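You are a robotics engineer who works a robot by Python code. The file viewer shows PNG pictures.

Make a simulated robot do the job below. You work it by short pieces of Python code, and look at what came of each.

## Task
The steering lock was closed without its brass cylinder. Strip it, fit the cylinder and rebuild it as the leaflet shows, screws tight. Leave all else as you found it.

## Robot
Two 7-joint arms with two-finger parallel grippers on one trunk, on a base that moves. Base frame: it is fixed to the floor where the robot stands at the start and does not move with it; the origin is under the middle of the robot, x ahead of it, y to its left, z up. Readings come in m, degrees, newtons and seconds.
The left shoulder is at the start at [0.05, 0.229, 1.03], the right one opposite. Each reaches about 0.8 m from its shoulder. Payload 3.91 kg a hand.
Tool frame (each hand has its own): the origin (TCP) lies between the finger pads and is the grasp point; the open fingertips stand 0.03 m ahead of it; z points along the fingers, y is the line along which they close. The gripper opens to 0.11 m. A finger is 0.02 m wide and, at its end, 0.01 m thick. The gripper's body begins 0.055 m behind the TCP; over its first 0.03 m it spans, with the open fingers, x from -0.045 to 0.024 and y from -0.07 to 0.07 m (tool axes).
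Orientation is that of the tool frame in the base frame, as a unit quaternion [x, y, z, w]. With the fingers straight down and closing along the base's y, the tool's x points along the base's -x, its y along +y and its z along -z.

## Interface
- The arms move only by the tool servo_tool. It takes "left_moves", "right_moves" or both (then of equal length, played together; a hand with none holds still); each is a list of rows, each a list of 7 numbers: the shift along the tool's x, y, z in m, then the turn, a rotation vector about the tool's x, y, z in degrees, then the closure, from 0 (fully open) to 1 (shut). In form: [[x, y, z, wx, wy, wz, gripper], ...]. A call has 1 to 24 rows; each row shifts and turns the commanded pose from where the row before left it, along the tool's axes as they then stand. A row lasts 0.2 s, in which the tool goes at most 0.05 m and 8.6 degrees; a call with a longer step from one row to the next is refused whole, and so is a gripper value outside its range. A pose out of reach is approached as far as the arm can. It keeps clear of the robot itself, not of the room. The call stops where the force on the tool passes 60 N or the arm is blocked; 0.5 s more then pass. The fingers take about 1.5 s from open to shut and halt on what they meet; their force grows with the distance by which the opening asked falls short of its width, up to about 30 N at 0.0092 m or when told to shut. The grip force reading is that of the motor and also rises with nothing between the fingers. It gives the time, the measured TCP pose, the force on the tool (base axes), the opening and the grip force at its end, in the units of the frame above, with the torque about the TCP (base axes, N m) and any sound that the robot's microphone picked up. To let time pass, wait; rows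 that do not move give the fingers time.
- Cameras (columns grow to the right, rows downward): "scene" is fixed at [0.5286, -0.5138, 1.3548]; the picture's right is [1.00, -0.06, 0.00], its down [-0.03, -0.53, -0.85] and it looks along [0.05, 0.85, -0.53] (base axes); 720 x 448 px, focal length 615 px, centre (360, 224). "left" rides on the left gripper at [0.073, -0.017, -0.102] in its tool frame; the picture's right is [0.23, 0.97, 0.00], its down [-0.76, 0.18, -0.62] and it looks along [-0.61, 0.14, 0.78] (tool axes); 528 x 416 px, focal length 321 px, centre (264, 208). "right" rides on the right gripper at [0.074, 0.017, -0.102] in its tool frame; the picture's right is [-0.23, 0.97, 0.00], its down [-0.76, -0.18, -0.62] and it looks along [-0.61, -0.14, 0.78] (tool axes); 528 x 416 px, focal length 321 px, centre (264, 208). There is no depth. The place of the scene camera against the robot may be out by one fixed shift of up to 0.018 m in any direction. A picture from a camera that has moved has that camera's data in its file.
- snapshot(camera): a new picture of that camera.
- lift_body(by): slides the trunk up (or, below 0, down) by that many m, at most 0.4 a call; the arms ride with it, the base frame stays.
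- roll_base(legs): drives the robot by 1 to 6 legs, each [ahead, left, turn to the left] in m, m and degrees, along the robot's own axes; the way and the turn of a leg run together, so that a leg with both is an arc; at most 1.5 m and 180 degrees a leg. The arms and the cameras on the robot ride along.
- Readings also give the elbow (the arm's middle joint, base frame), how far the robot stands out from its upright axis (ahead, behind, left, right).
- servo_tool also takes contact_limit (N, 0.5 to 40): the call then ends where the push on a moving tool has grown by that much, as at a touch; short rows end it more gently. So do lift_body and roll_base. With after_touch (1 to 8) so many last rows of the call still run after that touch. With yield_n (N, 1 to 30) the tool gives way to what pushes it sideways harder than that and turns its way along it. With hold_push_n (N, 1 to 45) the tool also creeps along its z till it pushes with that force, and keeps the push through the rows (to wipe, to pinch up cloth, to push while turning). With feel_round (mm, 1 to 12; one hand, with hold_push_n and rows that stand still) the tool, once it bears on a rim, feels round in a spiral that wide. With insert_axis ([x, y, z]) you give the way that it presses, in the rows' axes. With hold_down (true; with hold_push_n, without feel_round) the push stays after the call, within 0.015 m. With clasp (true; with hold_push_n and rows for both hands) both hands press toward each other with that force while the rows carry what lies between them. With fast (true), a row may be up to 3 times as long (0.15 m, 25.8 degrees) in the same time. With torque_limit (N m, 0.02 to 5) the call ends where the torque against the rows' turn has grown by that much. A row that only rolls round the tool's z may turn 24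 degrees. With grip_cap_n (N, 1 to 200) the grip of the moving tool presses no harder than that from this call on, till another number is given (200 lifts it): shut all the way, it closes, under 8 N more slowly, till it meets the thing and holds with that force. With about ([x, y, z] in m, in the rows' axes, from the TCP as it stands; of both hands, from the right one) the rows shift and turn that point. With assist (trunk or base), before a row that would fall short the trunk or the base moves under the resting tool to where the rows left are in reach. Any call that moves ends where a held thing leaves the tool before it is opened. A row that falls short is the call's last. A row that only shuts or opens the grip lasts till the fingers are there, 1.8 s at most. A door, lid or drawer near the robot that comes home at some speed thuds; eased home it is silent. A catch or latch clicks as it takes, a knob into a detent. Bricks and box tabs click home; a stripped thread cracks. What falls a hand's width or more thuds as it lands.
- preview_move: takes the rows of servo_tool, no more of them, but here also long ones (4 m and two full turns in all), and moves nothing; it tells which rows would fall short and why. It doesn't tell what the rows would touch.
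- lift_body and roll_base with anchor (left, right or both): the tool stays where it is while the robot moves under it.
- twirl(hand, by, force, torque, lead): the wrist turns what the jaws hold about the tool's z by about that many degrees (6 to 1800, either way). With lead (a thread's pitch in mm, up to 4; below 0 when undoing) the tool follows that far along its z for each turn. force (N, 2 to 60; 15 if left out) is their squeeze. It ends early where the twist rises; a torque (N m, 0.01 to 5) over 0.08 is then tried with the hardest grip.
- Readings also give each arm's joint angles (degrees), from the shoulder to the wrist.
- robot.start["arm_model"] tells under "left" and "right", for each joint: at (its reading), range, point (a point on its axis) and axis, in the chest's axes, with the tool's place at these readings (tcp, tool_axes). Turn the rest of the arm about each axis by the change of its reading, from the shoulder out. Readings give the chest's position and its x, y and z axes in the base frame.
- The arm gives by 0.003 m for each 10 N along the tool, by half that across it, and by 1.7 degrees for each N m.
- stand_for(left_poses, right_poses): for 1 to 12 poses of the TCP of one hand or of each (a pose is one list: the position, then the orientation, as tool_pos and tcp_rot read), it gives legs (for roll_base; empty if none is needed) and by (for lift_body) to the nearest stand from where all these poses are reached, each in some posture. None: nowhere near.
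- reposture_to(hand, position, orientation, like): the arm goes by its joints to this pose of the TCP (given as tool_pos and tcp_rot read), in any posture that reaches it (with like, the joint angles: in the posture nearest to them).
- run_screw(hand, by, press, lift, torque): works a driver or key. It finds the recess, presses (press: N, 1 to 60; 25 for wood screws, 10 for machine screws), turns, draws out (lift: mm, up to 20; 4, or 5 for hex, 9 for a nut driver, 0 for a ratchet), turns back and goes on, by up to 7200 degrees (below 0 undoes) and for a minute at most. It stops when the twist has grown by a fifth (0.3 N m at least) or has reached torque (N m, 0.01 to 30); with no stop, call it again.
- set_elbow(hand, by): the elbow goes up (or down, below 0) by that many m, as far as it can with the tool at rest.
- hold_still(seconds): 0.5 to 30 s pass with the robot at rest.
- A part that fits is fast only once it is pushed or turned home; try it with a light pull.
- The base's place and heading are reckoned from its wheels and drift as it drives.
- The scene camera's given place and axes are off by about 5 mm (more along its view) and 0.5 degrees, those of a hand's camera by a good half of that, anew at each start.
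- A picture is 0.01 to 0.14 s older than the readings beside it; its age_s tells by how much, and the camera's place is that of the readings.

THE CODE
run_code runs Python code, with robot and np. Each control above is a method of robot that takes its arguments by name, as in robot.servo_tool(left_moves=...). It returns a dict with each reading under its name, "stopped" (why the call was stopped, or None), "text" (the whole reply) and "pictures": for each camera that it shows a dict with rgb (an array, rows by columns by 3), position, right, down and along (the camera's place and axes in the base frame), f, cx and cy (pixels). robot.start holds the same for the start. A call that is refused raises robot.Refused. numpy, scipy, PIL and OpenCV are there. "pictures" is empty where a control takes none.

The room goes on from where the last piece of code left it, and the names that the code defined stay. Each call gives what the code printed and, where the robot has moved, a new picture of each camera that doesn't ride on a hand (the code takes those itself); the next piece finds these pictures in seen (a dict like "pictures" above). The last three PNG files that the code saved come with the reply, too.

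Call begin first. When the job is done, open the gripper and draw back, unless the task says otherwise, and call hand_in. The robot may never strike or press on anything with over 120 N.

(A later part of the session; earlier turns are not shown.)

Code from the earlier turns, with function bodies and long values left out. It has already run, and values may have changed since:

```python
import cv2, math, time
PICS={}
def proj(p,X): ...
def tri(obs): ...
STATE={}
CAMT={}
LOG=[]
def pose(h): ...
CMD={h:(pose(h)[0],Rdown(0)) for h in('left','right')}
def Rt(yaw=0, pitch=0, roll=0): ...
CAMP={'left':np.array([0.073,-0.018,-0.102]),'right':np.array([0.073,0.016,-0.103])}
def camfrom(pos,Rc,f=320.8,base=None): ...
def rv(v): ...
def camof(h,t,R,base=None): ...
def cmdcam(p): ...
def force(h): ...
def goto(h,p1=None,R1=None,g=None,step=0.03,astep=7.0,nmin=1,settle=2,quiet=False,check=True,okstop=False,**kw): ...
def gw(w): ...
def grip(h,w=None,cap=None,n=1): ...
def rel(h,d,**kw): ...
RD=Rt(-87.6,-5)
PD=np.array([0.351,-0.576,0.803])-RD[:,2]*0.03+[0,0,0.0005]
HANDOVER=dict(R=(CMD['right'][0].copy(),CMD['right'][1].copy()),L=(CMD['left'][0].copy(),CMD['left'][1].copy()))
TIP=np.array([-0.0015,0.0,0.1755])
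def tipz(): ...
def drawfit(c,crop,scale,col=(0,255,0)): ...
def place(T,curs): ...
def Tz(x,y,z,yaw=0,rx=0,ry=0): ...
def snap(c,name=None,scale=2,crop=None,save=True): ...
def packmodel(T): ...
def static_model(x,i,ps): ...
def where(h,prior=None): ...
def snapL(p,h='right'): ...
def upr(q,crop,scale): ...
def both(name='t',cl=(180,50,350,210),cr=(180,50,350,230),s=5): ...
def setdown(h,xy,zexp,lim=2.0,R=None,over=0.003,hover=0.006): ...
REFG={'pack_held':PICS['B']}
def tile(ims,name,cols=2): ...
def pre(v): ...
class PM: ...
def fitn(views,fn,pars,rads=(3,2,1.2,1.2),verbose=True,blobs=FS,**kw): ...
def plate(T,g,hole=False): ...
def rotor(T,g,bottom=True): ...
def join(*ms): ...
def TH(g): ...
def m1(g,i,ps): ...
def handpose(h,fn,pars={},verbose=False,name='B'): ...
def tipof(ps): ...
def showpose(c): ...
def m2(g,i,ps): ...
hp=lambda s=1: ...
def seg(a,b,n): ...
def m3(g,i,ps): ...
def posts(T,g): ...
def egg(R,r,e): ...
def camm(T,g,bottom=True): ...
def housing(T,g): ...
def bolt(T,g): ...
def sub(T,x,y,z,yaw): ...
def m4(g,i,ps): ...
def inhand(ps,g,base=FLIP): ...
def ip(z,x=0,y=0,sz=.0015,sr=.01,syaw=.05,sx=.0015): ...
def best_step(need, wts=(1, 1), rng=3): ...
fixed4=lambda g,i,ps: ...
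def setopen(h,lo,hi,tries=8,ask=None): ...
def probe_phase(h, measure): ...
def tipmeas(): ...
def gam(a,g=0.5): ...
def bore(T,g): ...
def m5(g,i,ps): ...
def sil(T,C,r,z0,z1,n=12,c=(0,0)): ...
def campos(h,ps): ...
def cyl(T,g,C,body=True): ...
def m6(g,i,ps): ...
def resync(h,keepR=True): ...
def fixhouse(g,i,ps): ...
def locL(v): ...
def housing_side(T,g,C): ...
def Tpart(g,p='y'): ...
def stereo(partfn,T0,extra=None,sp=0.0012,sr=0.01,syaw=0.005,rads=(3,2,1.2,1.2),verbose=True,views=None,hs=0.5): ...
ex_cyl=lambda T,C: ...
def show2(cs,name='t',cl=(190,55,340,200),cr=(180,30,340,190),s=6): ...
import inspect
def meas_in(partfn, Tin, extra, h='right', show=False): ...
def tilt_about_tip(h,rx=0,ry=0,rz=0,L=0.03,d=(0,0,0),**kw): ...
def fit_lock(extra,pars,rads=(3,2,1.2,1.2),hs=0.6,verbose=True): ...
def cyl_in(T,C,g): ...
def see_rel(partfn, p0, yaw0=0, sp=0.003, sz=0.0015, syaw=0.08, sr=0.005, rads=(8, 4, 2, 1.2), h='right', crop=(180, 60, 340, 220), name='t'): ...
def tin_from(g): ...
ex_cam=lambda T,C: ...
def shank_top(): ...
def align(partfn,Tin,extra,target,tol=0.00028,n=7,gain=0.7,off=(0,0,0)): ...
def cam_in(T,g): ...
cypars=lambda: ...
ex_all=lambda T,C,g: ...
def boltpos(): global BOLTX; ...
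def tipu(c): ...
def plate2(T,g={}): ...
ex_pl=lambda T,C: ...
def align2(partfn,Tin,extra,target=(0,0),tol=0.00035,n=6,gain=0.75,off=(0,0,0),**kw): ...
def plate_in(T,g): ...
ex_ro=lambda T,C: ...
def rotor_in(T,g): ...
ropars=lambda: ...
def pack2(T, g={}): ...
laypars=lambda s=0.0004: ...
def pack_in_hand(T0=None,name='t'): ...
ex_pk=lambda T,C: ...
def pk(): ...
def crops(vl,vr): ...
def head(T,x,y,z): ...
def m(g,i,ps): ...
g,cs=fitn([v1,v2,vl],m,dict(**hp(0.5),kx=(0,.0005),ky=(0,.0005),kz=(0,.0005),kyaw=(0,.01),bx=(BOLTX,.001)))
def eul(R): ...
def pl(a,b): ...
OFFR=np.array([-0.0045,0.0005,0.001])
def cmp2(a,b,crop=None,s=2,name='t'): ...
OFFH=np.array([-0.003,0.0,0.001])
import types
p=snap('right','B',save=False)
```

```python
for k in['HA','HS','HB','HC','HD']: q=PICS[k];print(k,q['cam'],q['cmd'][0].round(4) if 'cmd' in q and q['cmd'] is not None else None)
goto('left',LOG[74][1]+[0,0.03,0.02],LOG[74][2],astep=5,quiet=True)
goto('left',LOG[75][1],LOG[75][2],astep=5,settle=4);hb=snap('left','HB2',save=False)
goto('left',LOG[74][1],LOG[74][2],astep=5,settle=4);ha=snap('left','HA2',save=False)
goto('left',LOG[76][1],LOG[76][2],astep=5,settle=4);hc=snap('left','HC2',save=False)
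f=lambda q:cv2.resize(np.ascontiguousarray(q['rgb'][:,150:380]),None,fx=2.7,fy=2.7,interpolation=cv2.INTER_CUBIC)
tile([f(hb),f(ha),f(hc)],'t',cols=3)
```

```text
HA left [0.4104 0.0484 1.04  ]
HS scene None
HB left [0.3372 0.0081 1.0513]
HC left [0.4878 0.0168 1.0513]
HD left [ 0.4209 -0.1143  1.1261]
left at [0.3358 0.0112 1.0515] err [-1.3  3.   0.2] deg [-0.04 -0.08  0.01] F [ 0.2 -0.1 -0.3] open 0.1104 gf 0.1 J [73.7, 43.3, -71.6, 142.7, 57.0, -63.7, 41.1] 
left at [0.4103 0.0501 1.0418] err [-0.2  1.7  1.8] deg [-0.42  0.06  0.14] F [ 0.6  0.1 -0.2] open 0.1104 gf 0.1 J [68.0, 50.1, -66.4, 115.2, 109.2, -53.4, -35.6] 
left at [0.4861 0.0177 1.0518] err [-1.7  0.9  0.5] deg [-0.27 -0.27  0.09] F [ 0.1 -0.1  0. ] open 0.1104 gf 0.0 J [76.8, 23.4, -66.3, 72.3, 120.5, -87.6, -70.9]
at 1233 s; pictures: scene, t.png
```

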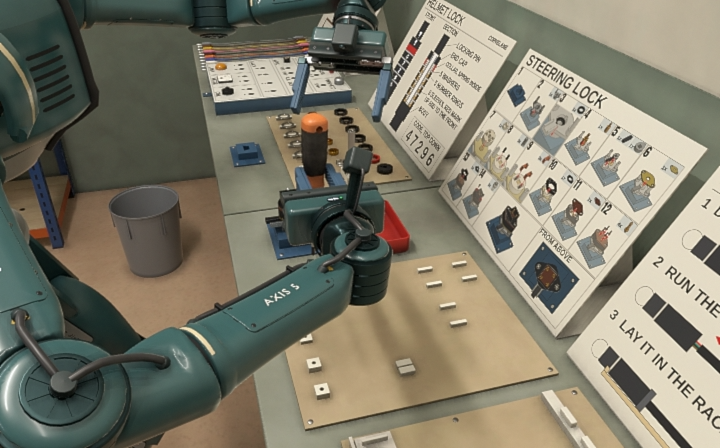

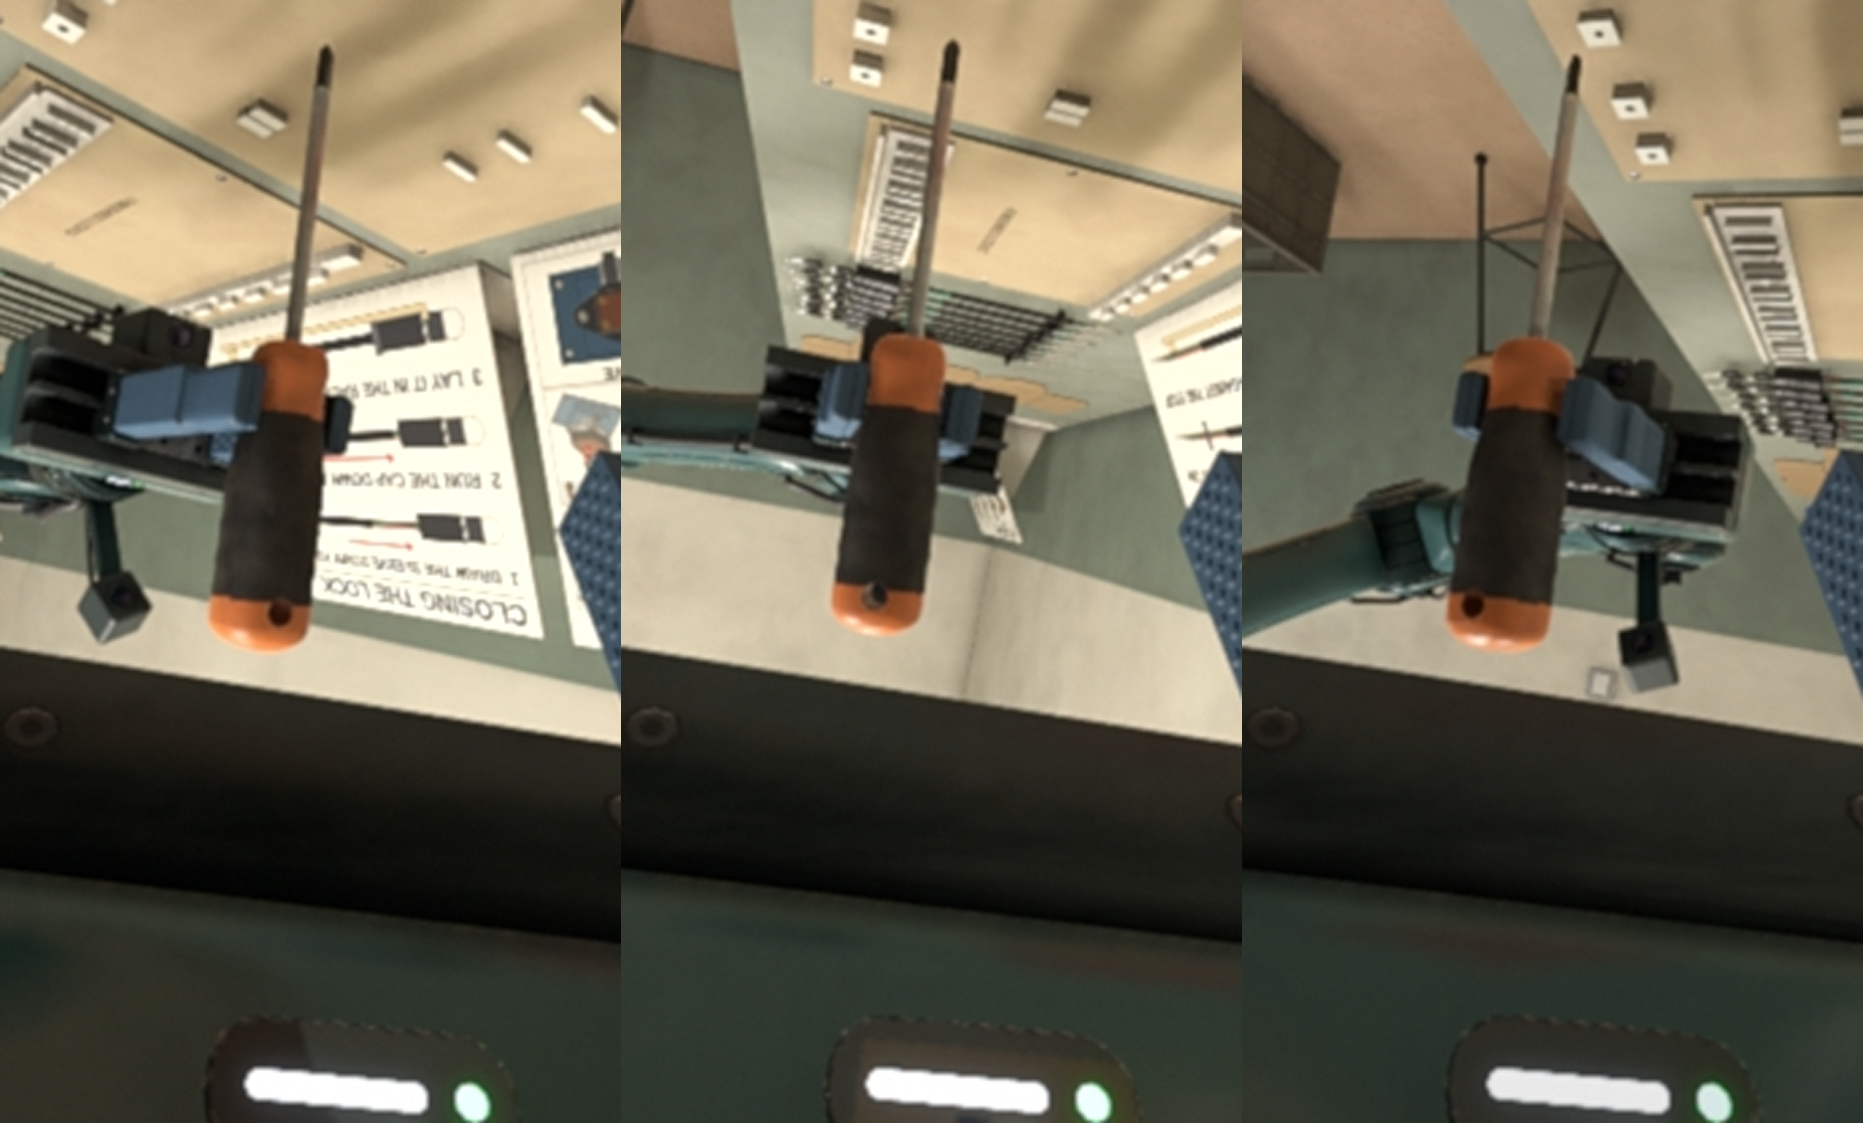

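```python
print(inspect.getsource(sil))
def drv(T,C,g={}):
    g={**DR,**g}
    c=sil(T,C,g['rs'],0.018,0.092,16)+sil(T,C,g['r1'],0.106,0.112,3)+sil(T,C,g['r2'],0.165,0.192,8)
    return place(T,c),[]
DR=dict(rs=0.003,r1=0.0128,r2=0.0165)
def fit_driver(views,tips,rears):
    cams=[cmdcam(q) for q in views]
    tp,e1=tri([(c,*t) for c,t in zip(cams,tips)]);rr,e2=tri([(c,*t) for c,t in zip(cams,rears)])
    a=(rr-tp)/np.linalg.norm(rr-tp);print('tip',tp,e1,'rear',rr,e2,'axis',a)
    vs=[]
    for q in views: q=dict(q);q['pose']=q['cmd'];q['w']=0.11;vs.append(q)
    def m(g,i,ps): return drv(Tz(g['x'],g['y'],tp[2],0,g['drx'],g['dry']),campos(vs[i]['cam'],ps),g)
    g,cs=fitn(vs,m,dict(x=(tp[0],.002),y=(tp[1],.002),drx=(-a[1],.02),dry=(a[0],.02),rs=(.003,.0005),r1=(.0128,.001),r2=(.0165,.001)),rads=(3,2,1.2),blobs=None,posesig=(0.0006,np.radians(0.15)))
    return Tz(g['x'],g['y'],tp[2],0,g['drx'],g['dry']),cs
Tn,cs=fit_driver([hb,ha,hc],[(270.7,16.7),(272.2,14.8),(273.7,20.4)],[(246.7,223),(245.4,218),(245.7,222)])
f2=lambda q:cv2.resize(np.ascontiguousarray(q['rgb'][:260,200:320]),None,fx=2.7,fy=2.7,interpolation=cv2.INTER_CUBIC)
tile([drawfit(c,(200,0,320,260),3) for c in cs]+[cv2.resize(np.ascontiguousarray(PICS[k]['rgb'][:260,200:320]),None,fx=3,fy=3,interpolation=cv2.INTER_CUBIC) for k in('HB','HA','HC')],'t',cols=3)
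```

```text
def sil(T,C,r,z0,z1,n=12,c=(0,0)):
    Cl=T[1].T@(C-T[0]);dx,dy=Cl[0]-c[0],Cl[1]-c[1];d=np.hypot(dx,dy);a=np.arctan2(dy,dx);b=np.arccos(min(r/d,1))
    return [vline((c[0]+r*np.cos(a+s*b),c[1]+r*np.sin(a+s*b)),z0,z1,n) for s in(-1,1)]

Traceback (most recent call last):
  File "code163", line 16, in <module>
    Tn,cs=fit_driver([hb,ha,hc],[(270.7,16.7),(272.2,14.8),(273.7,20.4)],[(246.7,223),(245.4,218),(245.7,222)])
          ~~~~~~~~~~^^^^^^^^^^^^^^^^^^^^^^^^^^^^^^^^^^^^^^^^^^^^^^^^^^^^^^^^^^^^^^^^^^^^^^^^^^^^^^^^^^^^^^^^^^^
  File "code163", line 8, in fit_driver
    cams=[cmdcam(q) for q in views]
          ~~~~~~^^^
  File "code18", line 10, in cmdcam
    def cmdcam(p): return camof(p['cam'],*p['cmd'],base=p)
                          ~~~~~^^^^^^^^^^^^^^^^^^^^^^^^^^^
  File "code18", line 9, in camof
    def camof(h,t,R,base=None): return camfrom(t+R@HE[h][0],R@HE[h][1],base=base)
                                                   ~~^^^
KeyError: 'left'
at 1233 s; pictures: none, as the robot has not moved
```

```python
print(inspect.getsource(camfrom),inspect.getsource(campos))
print([c['cam'] for c in cs])
HE={}
for c in (cs[0],cs[2]):
    t,R=c['pose'];Rc=np.stack([c['right'],c['down'],c['along']],1)
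    HE[c['cam']]=(R.T@(c['position']-t),R.T@Rc)
print(HE)
for c in (cs[1],REFG['rotor_back'],cs[2]):
    d=camof(c['cam'],*c['pose']);print([np.abs(d[k]-c[k]).max() for k in('position','right','down','along')])
HE_BACKUP={k:(v[0].copy(),v[1].copy()) for k,v in HE.items()}
print(CAMP,CAMT)
```

```text
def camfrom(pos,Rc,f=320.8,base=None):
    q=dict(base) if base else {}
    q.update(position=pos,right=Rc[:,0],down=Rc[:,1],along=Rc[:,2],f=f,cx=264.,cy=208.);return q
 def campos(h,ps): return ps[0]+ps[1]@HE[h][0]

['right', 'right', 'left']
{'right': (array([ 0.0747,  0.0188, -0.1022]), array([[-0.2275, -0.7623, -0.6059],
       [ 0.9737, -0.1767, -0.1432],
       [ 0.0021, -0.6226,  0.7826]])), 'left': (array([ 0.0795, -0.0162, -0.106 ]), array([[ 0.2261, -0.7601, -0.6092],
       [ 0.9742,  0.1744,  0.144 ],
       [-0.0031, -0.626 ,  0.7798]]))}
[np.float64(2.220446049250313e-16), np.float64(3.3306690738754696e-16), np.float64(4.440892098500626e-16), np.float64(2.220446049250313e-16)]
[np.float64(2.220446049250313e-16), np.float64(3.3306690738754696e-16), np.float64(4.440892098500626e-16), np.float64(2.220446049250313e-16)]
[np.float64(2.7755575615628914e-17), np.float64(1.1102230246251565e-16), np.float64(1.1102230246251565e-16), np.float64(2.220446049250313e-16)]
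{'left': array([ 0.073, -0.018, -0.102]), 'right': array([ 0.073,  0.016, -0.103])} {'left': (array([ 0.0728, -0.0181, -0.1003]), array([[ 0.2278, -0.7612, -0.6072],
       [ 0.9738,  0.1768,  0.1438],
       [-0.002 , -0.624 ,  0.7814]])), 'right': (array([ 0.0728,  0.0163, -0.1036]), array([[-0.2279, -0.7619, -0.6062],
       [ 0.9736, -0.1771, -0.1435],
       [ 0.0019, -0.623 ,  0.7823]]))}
at 1233 s; pictures: none, as the robot has not moved
```

```python
Tn,cs=fit_driver([hb,ha,hc],[(270.7,16.7),(272.2,14.8),(273.7,20.4)],[(246.7,223),(245.4,218),(245.7,222)])
tile([drawfit(c,(200,0,320,260),3) for c in cs]+[cv2.resize(np.ascontiguousarray(PICS[k]['rgb'][:260,200:320]),None,fx=3,fy=3,interpolation=cv2.INTER_CUBIC) for k in('HB','HA','HC')],'t',cols=3)
```

```text
tip [ 0.4135 -0.1217  0.8768] [[0.2, -1.4], [0.4, 1.1], [-0.1, 0.3]] rear [ 0.4228 -0.1167  1.0638] [[-0.3, -0.7], [0.7, 0.5], [-0.5, 0.2]] axis [0.0497 0.0267 0.9984]
 view 0 left n 53 dpose [-0.21 -0.17  0.01] [ 0.07 -0.08 -0.05]
 view 1 left n 52 dpose [ 0.51  0.54 -0.04] [-0.02  0.21  0.1 ]
 view 2 left n 50 dpose [-0.34 -0.4   0.03] [-0.06 -0.11 -0.02]
 med |r| px 0.17
x 413.89(0.53); y -121.44(1.03); drx -1.29(0.21)deg; dry 2.79(0.10)deg; rs 2.78(0.04); r1 12.80(0.11); r2 16.17(0.08)
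at 1233 s; pictures: t.png
```

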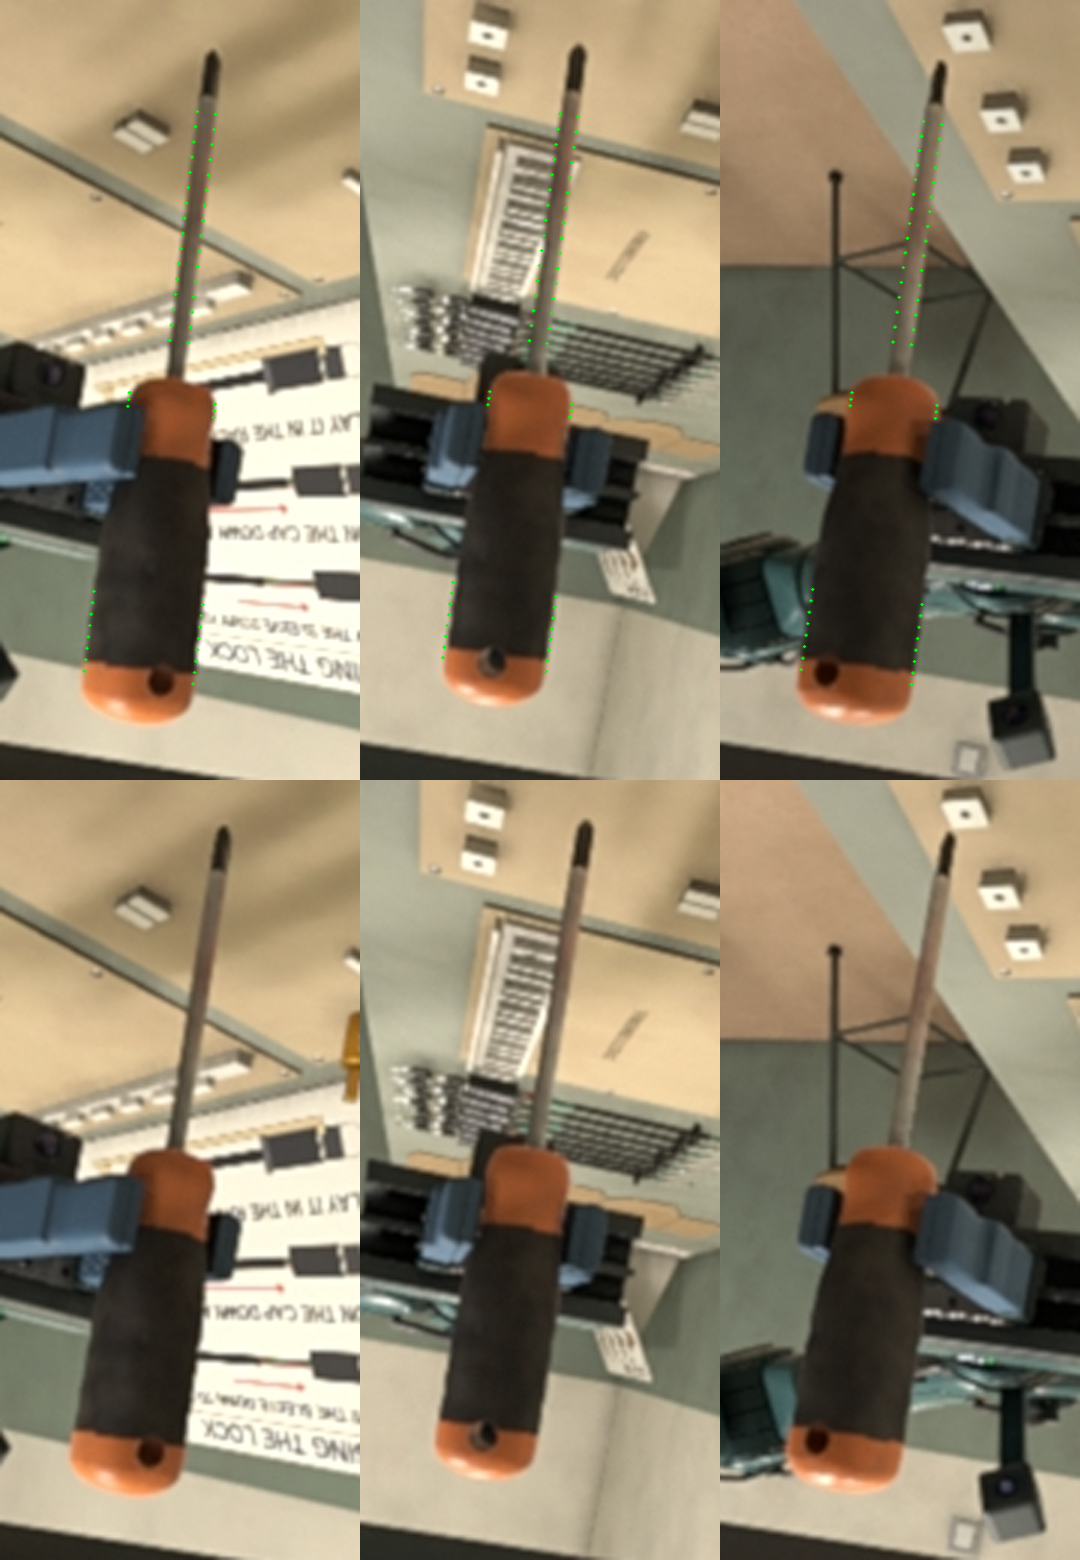

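```python
To,cso=fit_driver([PICS['HB'],PICS['HA'],PICS['HC']],[(274.3,15.3),(275.3,13.3),(276.7,17.7)],[(242.7,220.5),(242.3,216),(242.3,219.7)])
pL,RLh=HANDOVER['L']
print('old grasp: tip in hand',(RLh.T@(To[0]-pL)*1e3).round(2),'axis in hand',(RLh.T@To[1][:,2]).round(4))
ax=Tn[1][:,2];zt=-ax;yt=Rt(-90)[:,1]-zt*(Rt(-90)[:,1]@zt);yt/=np.linalg.norm(yt);RG=np.stack([np.cross(yt,zt),yt,zt],1)
PG=Tn[0]+ax*0.1750
print('new grasp',PG,RG)
```

```text
tip [ 0.4162 -0.1208  0.8748] [[-0.2, -0.8], [0.7, 0.7], [-0.3, 0.1]] rear [ 0.4191 -0.1176  1.0623] [[0.0, -0.4], [0.1, 0.2], [-0.1, 0.3]] axis [0.0155 0.0171 0.9997]
 view 0 left n 54 dpose [-0.07 -0.33  0.01] [-0.02  0.05 -0.04]
 view 1 left n 54 dpose [ 0.21  0.47 -0.01] [ 0.01 -0.07  0.04]
 view 2 left n 49 dpose [-0.16 -0.19  0.01] [-0.    0.02 -0.01]
 med |r| px 0.17
x 416.40(0.53); y -120.28(1.03); drx -0.71(0.21)deg; dry 0.93(0.10)deg; rs 2.78(0.04); r1 13.05(0.11); r2 16.07(0.08)
old grasp: tip in hand [  2.22  -0.71 176.4 ] axis in hand [-0.0164 -0.0029 -0.9999]
new grasp [ 0.4224 -0.1175  1.0515] [[-0.      0.9988 -0.0487]
 [ 0.9997 -0.0011 -0.0225]
 [-0.0225 -0.0487 -0.9986]]
at 1233 s; pictures: none, as the robot has not moved
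```

```python
dR=Tn[1]@To[1].T;RG=dR@RLh;PG=Tn[0]+dR@(pL-To[0])
RG=RG@rv([0,np.radians(0.4),0]) if False else RG
print(PG,RG[:,2])
goto('left',LOG[77][1],LOG[77][2],astep=5,g=gw(0.06),quiet=True)
goto('left',PG-0.075*RG[:,2],RG,step=0.02,settle=3)
goto('left',PG-0.045*RG[:,2],RG,step=0.01,settle=3,quiet=True)
goto('left',PG,RG,step=0.004,settle=3,contact_limit=3)
a=snap('left','A',save=False);b=snap('right','B',save=False)
g_=lambda q,cr,s:cv2.resize(np.ascontiguousarray(q['rgb'][cr[1]:cr[3],cr[0]:cr[2]]),None,fx=s,fy=s,interpolation=cv2.INTER_CUBIC)
cl=(150,0,380,280);cr=(130,0,360,280)
tile([g_(PICS['HE'],cl,2.5),g_(a,cl,2.5),g_(PICS['HE'],cl,2.5)//2+g_(a,cl,2.5)//2,g_(PICS['HR3'],cr,2.5),g_(b,cr,2.5),g_(PICS['HR3'],cr,2.5)//2+g_(b,cr,2.5)//2],'t',cols=3)
```

```text
[ 0.4237 -0.1168  1.0528] [-0.0516 -0.0388 -0.9979]
left at [ 0.4259 -0.1115  1.1288] err [-1.7  2.4  1.1] deg [-0.15 -0.02 -0.1 ] F [ 0.3 -0.2 -0.3] open 0.0597 gf 0.1 J [107.5, -6.4, -84.3, 66.3, 108.2, -98.6, -14.6] 
left at [ 0.4239 -0.1151  1.0544] err [0.2 1.7 1.6] deg [-0.31  0.    0.06] F [ 0.2 -0.1  0.1] open 0.0597 gf 0.0 J [100.3, -5.2, -89.1, 72.2, 103.3, -91.2, -12.0]
at 1242 s; pictures: scene, t.png
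```

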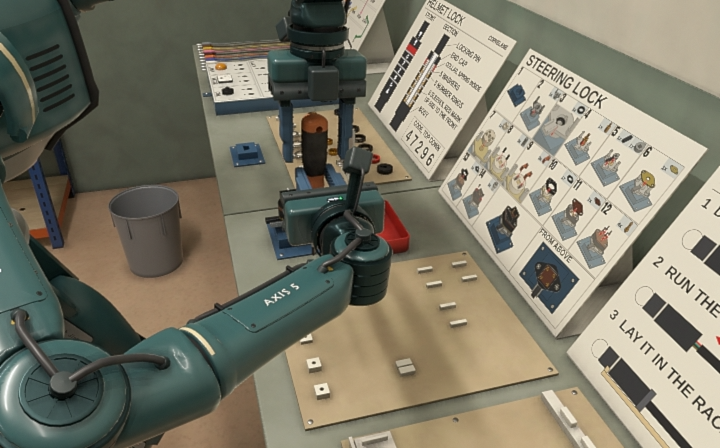

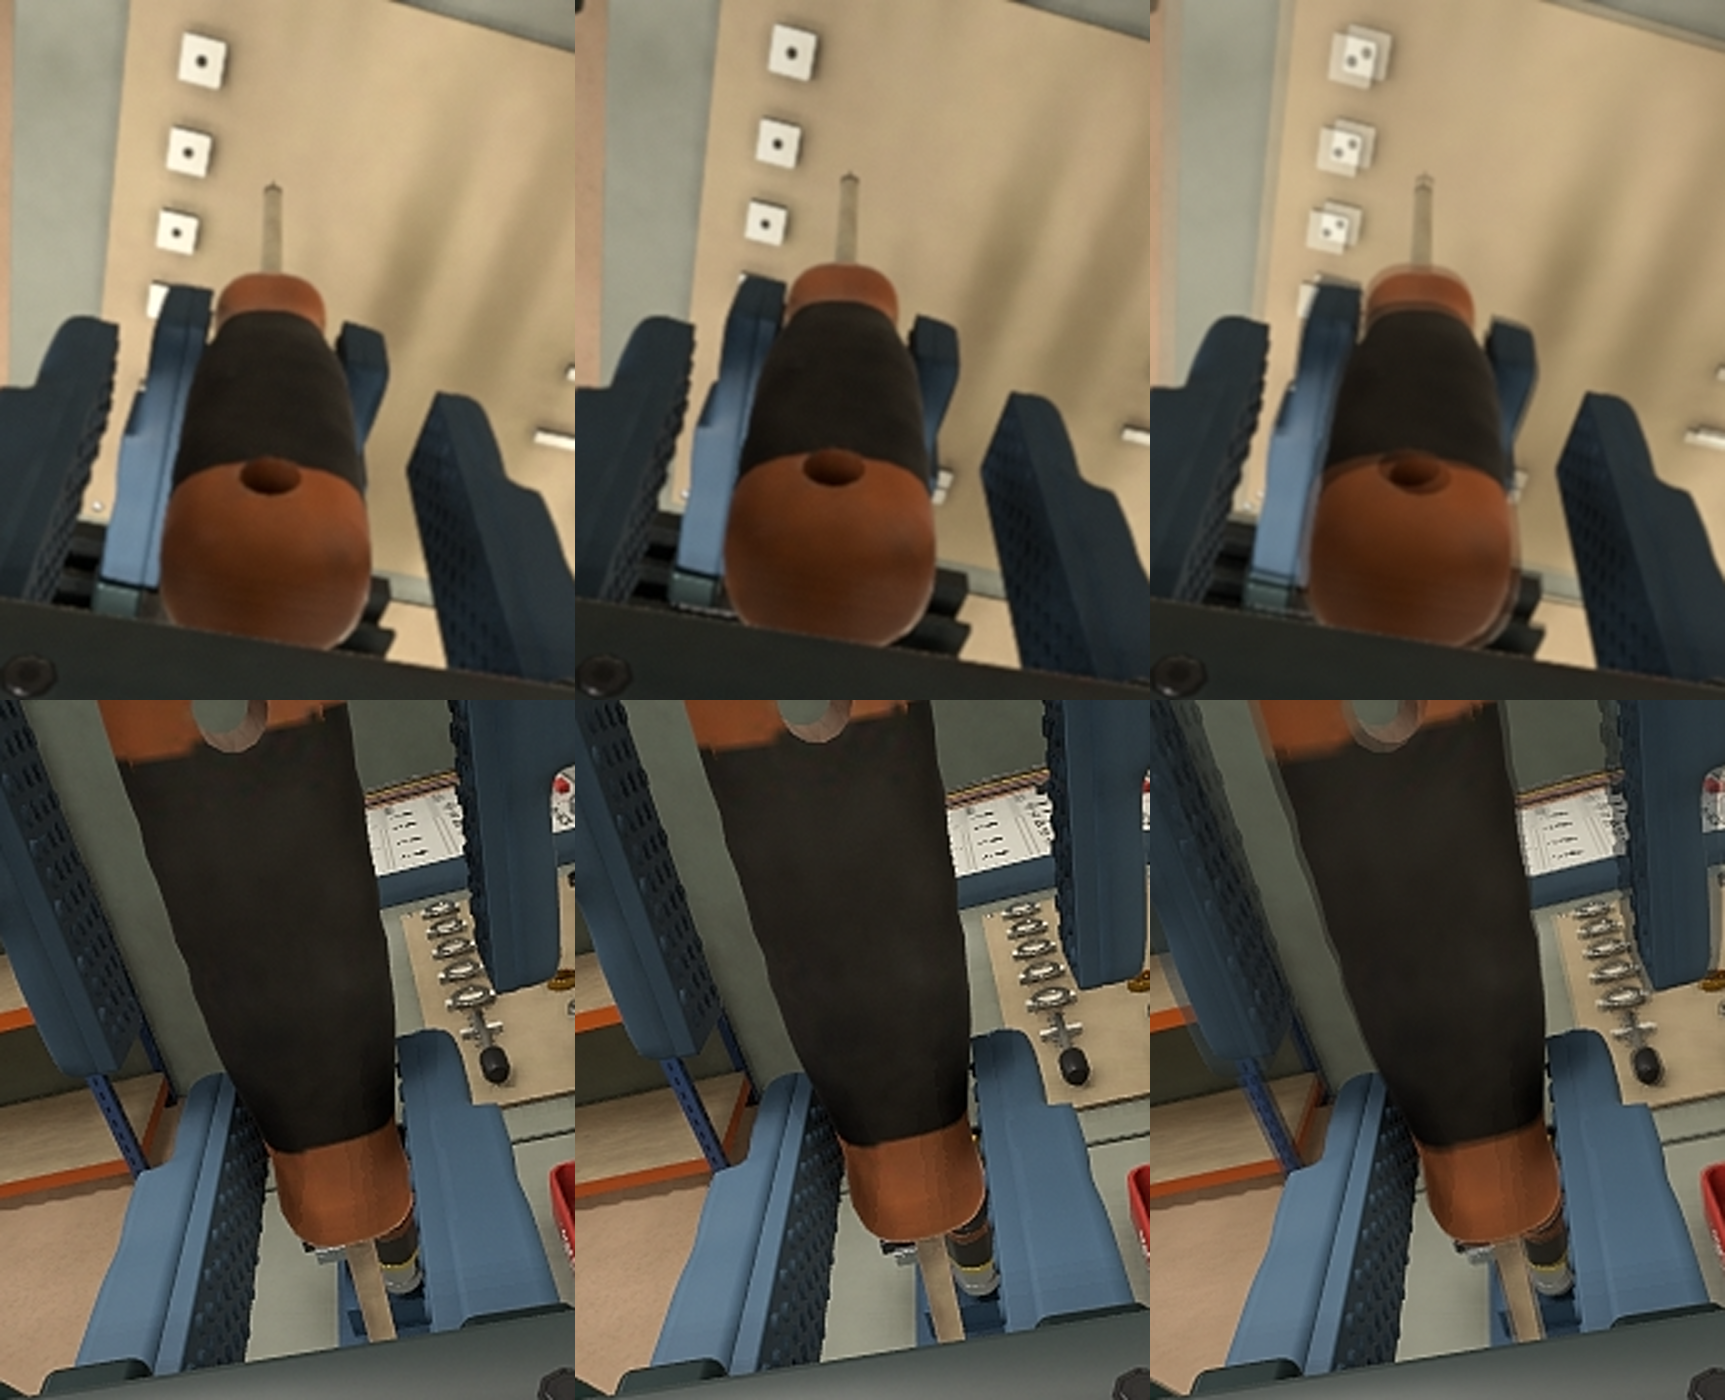

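```python
goto('left',CMD['left'][0]+RG@np.array([0.0014,-0.0010,0]),RG,settle=3)
a=snap('left','A',save=False)
grip('left',None,n=3)
print('right F',force('right'))
a2=snap('left','A2',save=False)
tile([g_(PICS['HE'],cl,2.5),g_(a,cl,2.5),g_(PICS['HE'],cl,2.5)//2+g_(a,cl,2.5)//2,g_(PICS['HF'],cl,2.5),g_(a2,cl,2.5),g_(PICS['HF'],cl,2.5)//2+g_(a2,cl,2.5)//2],'t',cols=3)
HANDOVER2=dict(R=(CMD['right'][0].copy(),CMD['right'][1].copy()),L=(CMD['left'][0].copy(),CMD['left'][1].copy()),mR=pose('right'),mL=pose('left'),picR=snap('right','HR7',save=False))
```

```text
left at [ 0.4236 -0.1136  1.0561] err [0.9 1.8 3.3] deg [-0.31  0.    0.06] F [-0.1 -0.1  0. ] open 0.0597 gf 0.0 J [100.3, -4.8, -89.1, 72.9, 103.3, -91.2, -11.8] 
left grip: open 0.0331 gf 30.6 F [-1.3  0.1  0.1] M [-0.08, 0.04, -0.03] pos [ 0.4233 -0.1135  1.056 ] 
right F [ 1.3982 -0.0158 -1.19  ]
at 1245 s; pictures: scene, t.png
```

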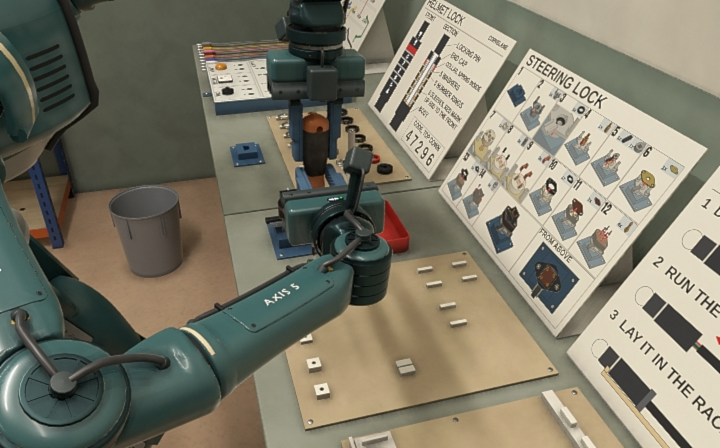

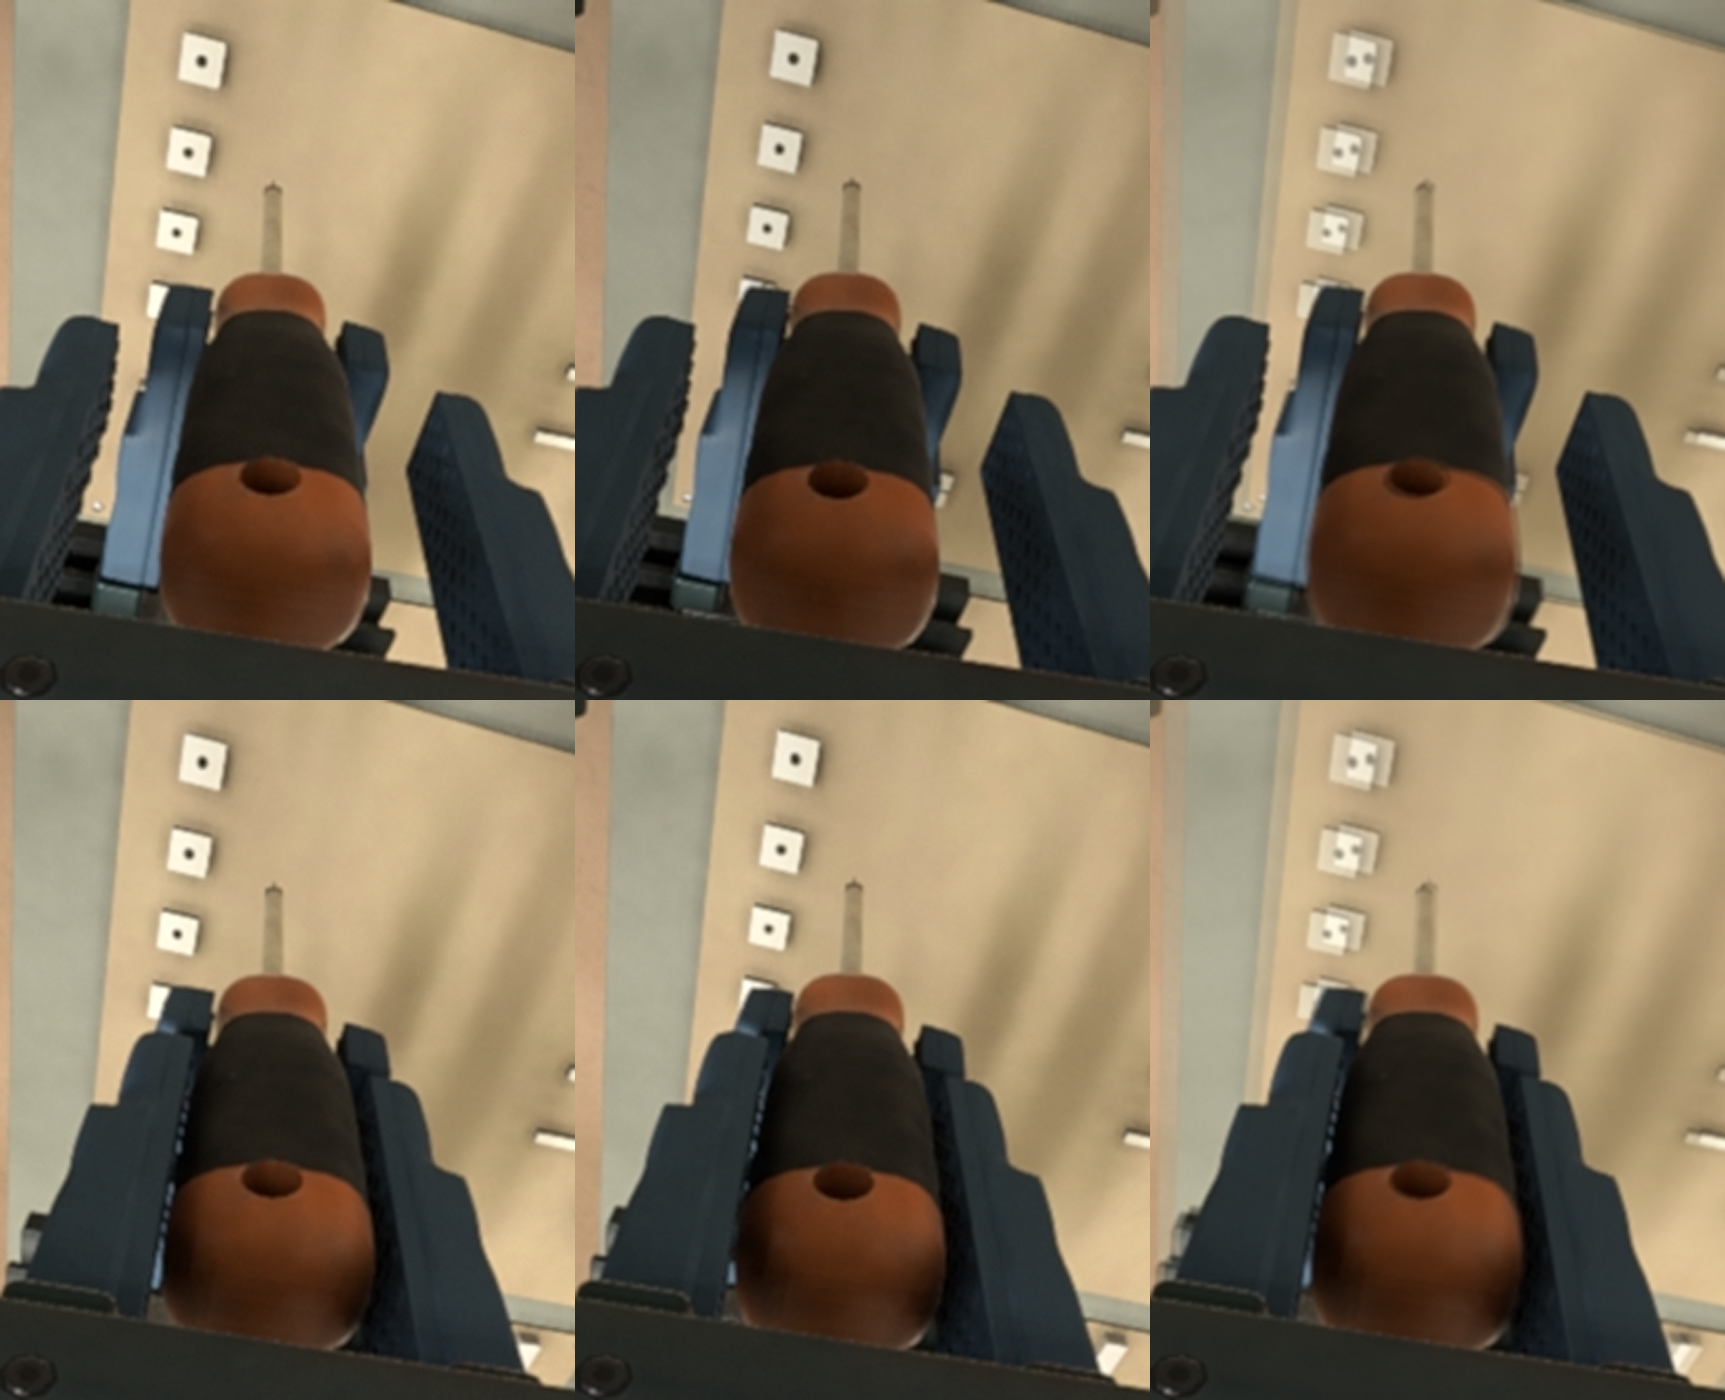

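```python
grip('right',0.06,n=2)
goto('right',CMD['right'][0]+[0,-0.07,0],step=0.012)
goto('left',[0.42,-0.085,1.052],Rt(-90),step=0.015);STATE['YAW']=-90
goto('right',LOG[83][1]+OFFH,LOG[83][2],astep=5,g=gw(0.11),settle=3)
TP={}
for y in(-180,-90,0):
    goto('left',[0.42,-0.085,1.052],Rt(y),astep=8.5,settle=4,quiet=True);TP[y]=(snap('right','B',save=False),snap('left','A',save=False))
goto('left',[0.42,-0.085,1.052],Rt(-90),astep=8.5,settle=4,quiet=True)
tile([g_(TP[y][0],(220,40,320,170),6) for y in TP]+[g_(TP[y][1],(230,40,290,110),10) for y in TP],'t',cols=3)
```

```text
right grip: open 0.0598 gf 0.1 F [0.4 0.1 0.1] M [-0.02, -0.01, 0.0] pos [ 0.4205 -0.1393  1.0031] 
right at [ 0.4217 -0.2104  1.0044] err [ 4.7 -0.4  3.4] deg [-0.18 -0.04  0.14] F [-0.1 -0.4  0. ] open 0.0598 gf 0.1 J [33.3, 64.2, -46.8, 95.0, -19.2, 66.8, -98.8] 
left at [ 0.42   -0.0834  1.0543] err [-0.   1.6  2.3] deg [-0.48  0.05 -0.02] F [0.3 0.5 0.3] open 0.0331 gf 30.1 J [101.3, 0.3, -89.8, 81.1, 101.1, -91.6, -9.0] 
right at [ 0.4272 -0.128   0.9264] err [ 3.1 -0.2  1.6] deg [-0.01 -0.38 -0.12] F [ 0.2  0.4 -0.1] open 0.1102 gf 0.1 J [46.6, 57.0, -64.0, 101.5, -51.1, 50.2, -77.9]
at 1264 s; pictures: scene, t.png
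```

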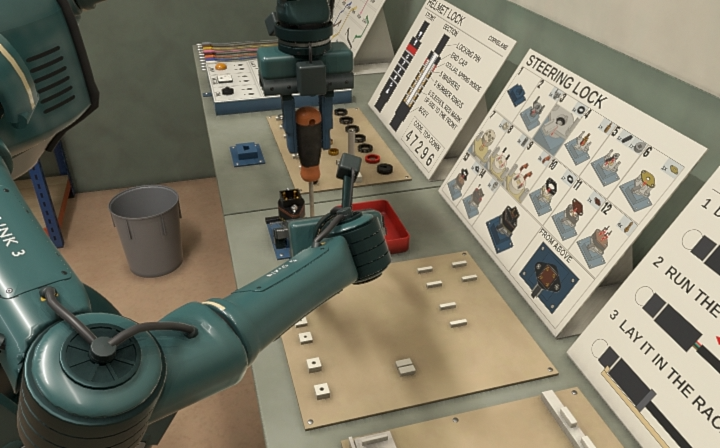

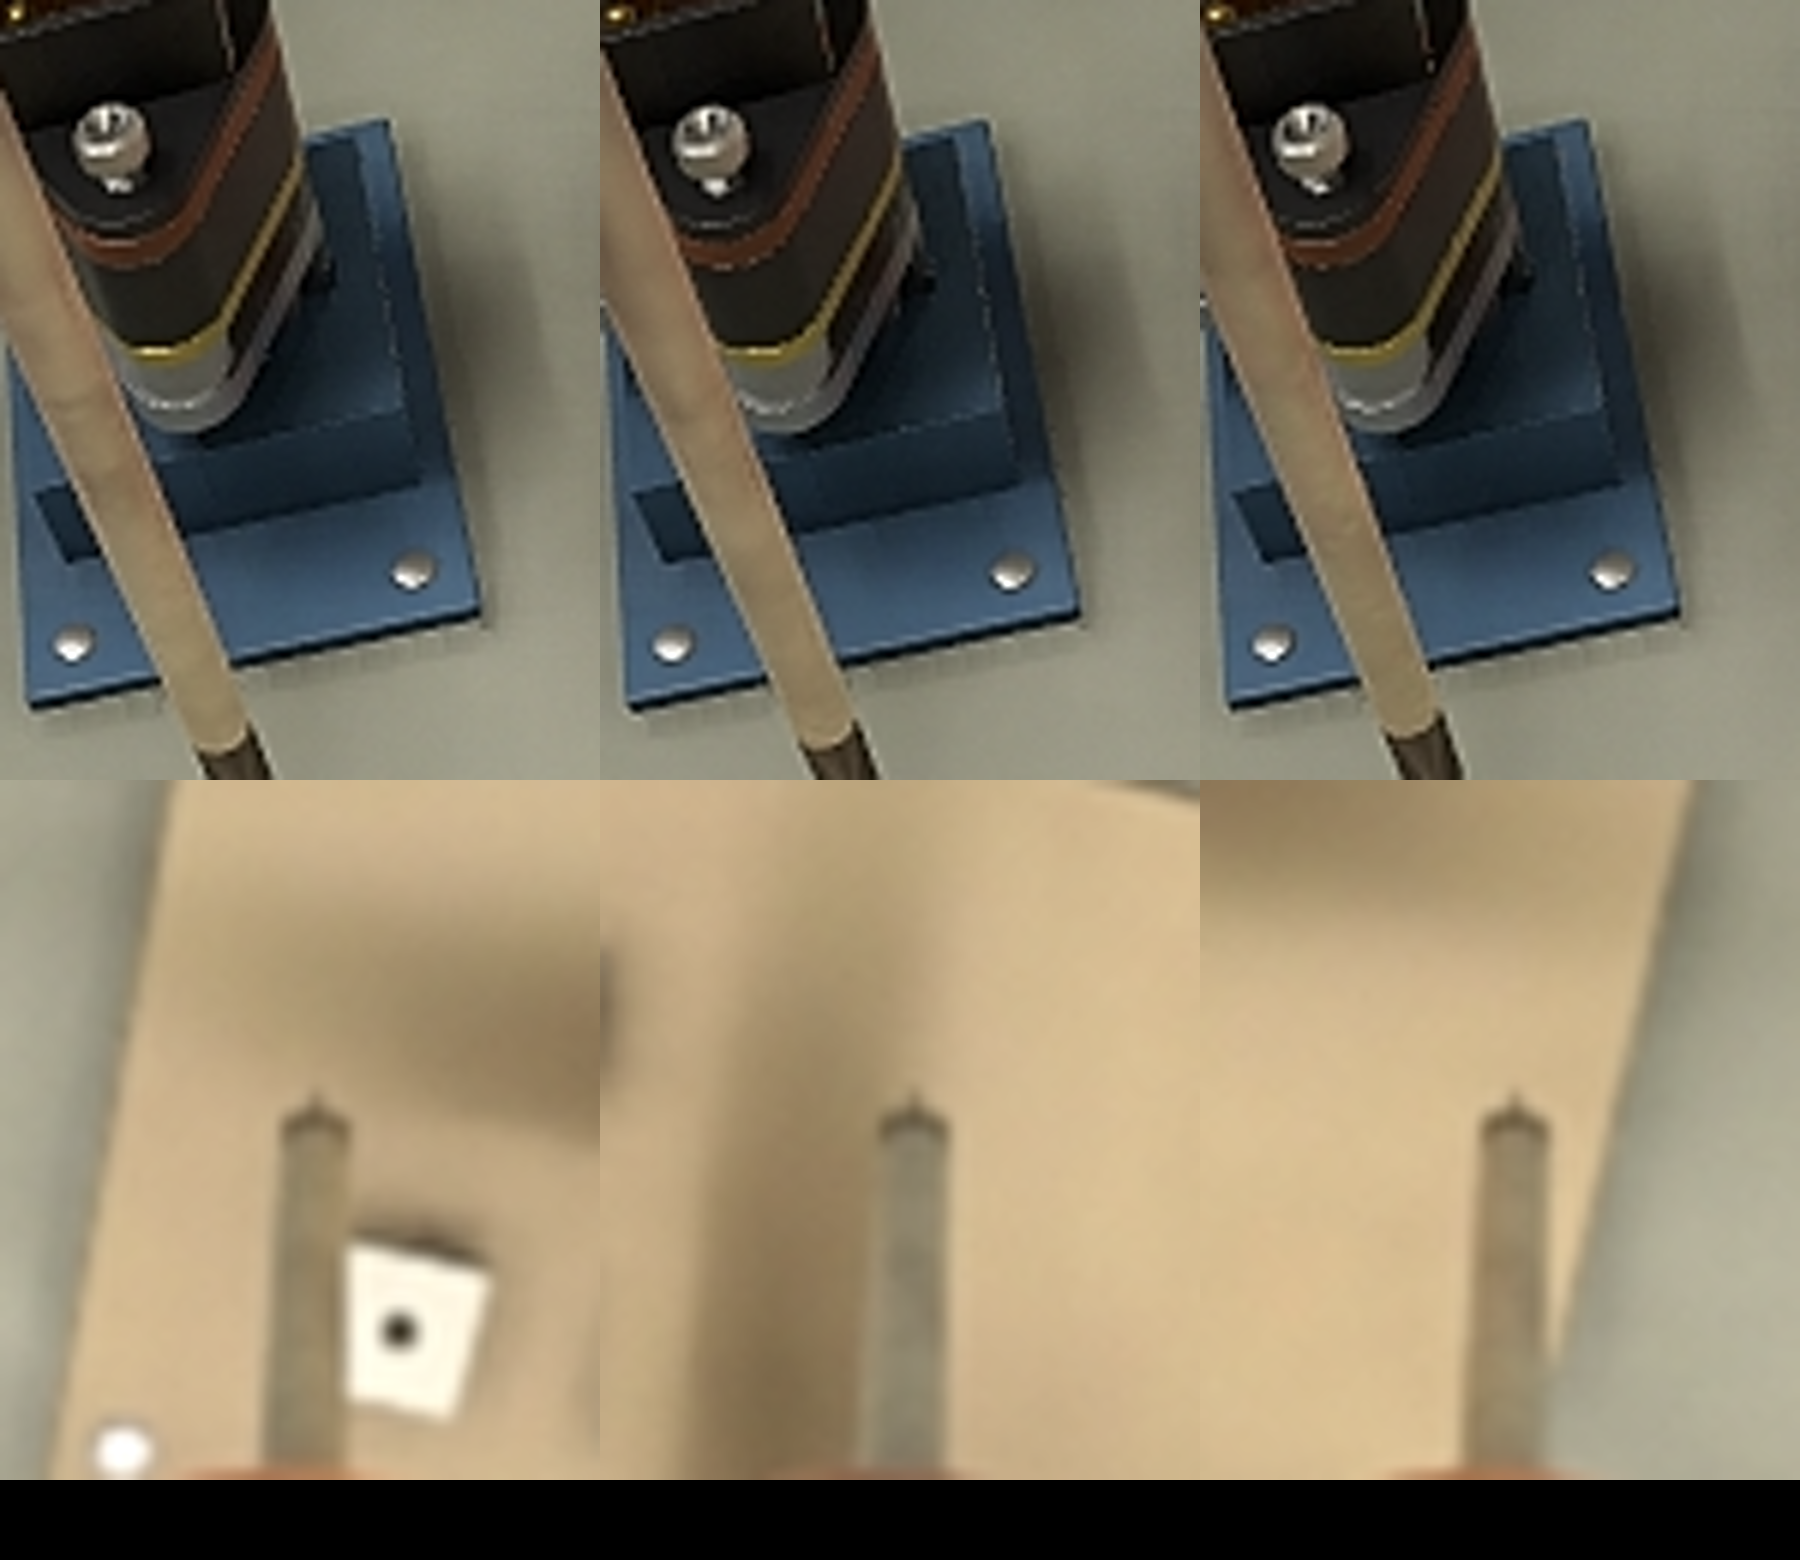

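```python
def tip_px(q):
    a=q['rgb'].astype(float).mean(2);w=a[66:82,250:270];bg=np.median(a[66:82,[248,249,271,272]])
    d=np.clip(bg-w-0.75*(bg-np.median(w[-3:,8:13])),0,None)
    ys,xs=np.mgrid[66:82,250:270];return np.array([(d*xs).sum()/d.sum()+.5,(d*ys).sum()/d.sum()+.5])
print('old',tip_px(PICS['TL0']),'new',[tip_px(TP[y][1]).round(2) for y in TP])
cL=camof('left',np.zeros(3),np.eye(3));print('proj old TIP',proj(cL,TIP),proj(cL,TIP-[0,0,0.008]), 'per mm x',proj(cL,TIP+[.001,0,0])-proj(cL,TIP),'y',proj(cL,TIP+[0,.001,0])-proj(cL,TIP),'z',proj(cL,TIP+[0,0,.001])-proj(cL,TIP))
ims=[]
for y in TP:
    c=pre(TP[y][0]);c=camof('right',*c['pose'],base=c)
    P=np.array([0.42,-0.085,1.052])+Rt(y)@TIP;uv=proj(c,P);print(y,'pred',uv.round(1),'per mm u',(proj(c,P+[.001,0,0])-uv).round(2),'v',(proj(c,P+[0,.001,0])-uv).round(2),'z',(proj(c,P+[0,0,.001])-uv).round(2))
    ims.append(g_(TP[y][0],(245,155,285,200),12))
ims+=[g_(PICS[k],(245,155,285,200),12) for k in('TP-180','TP-90','TP0')]
ims+=[g_(PICS['TL0'],(240,55,280,100),12),g_(TP[-90][1],(240,55,280,100),12)]
tile(ims,'t',cols=3)
```

```text
old [256.2879  76.9713] new [array([261.43,  76.1 ]), array([257.62,  76.22]), array([261.4 ,  76.48])]
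proj old TIP [259.9385  75.7712] [259.8732  78.7212] per mm x [ 0.2589 -1.1989] y [1.154  0.2764] z [ 0.0079 -0.3592]
-180 pred [256.8 175.1] per mm u [ 1.63 -0.33] v [-0.15 -1.4 ] z [-0.38 -0.87]
-90 pred [259.2 177.1] per mm u [ 1.63 -0.33] v [-0.16 -1.41] z [-0.37 -0.87]
0 pred [261.3 174.2] per mm u [ 1.63 -0.33] v [-0.16 -1.4 ] z [-0.36 -0.88]
at 1264 s; pictures: t.png
```

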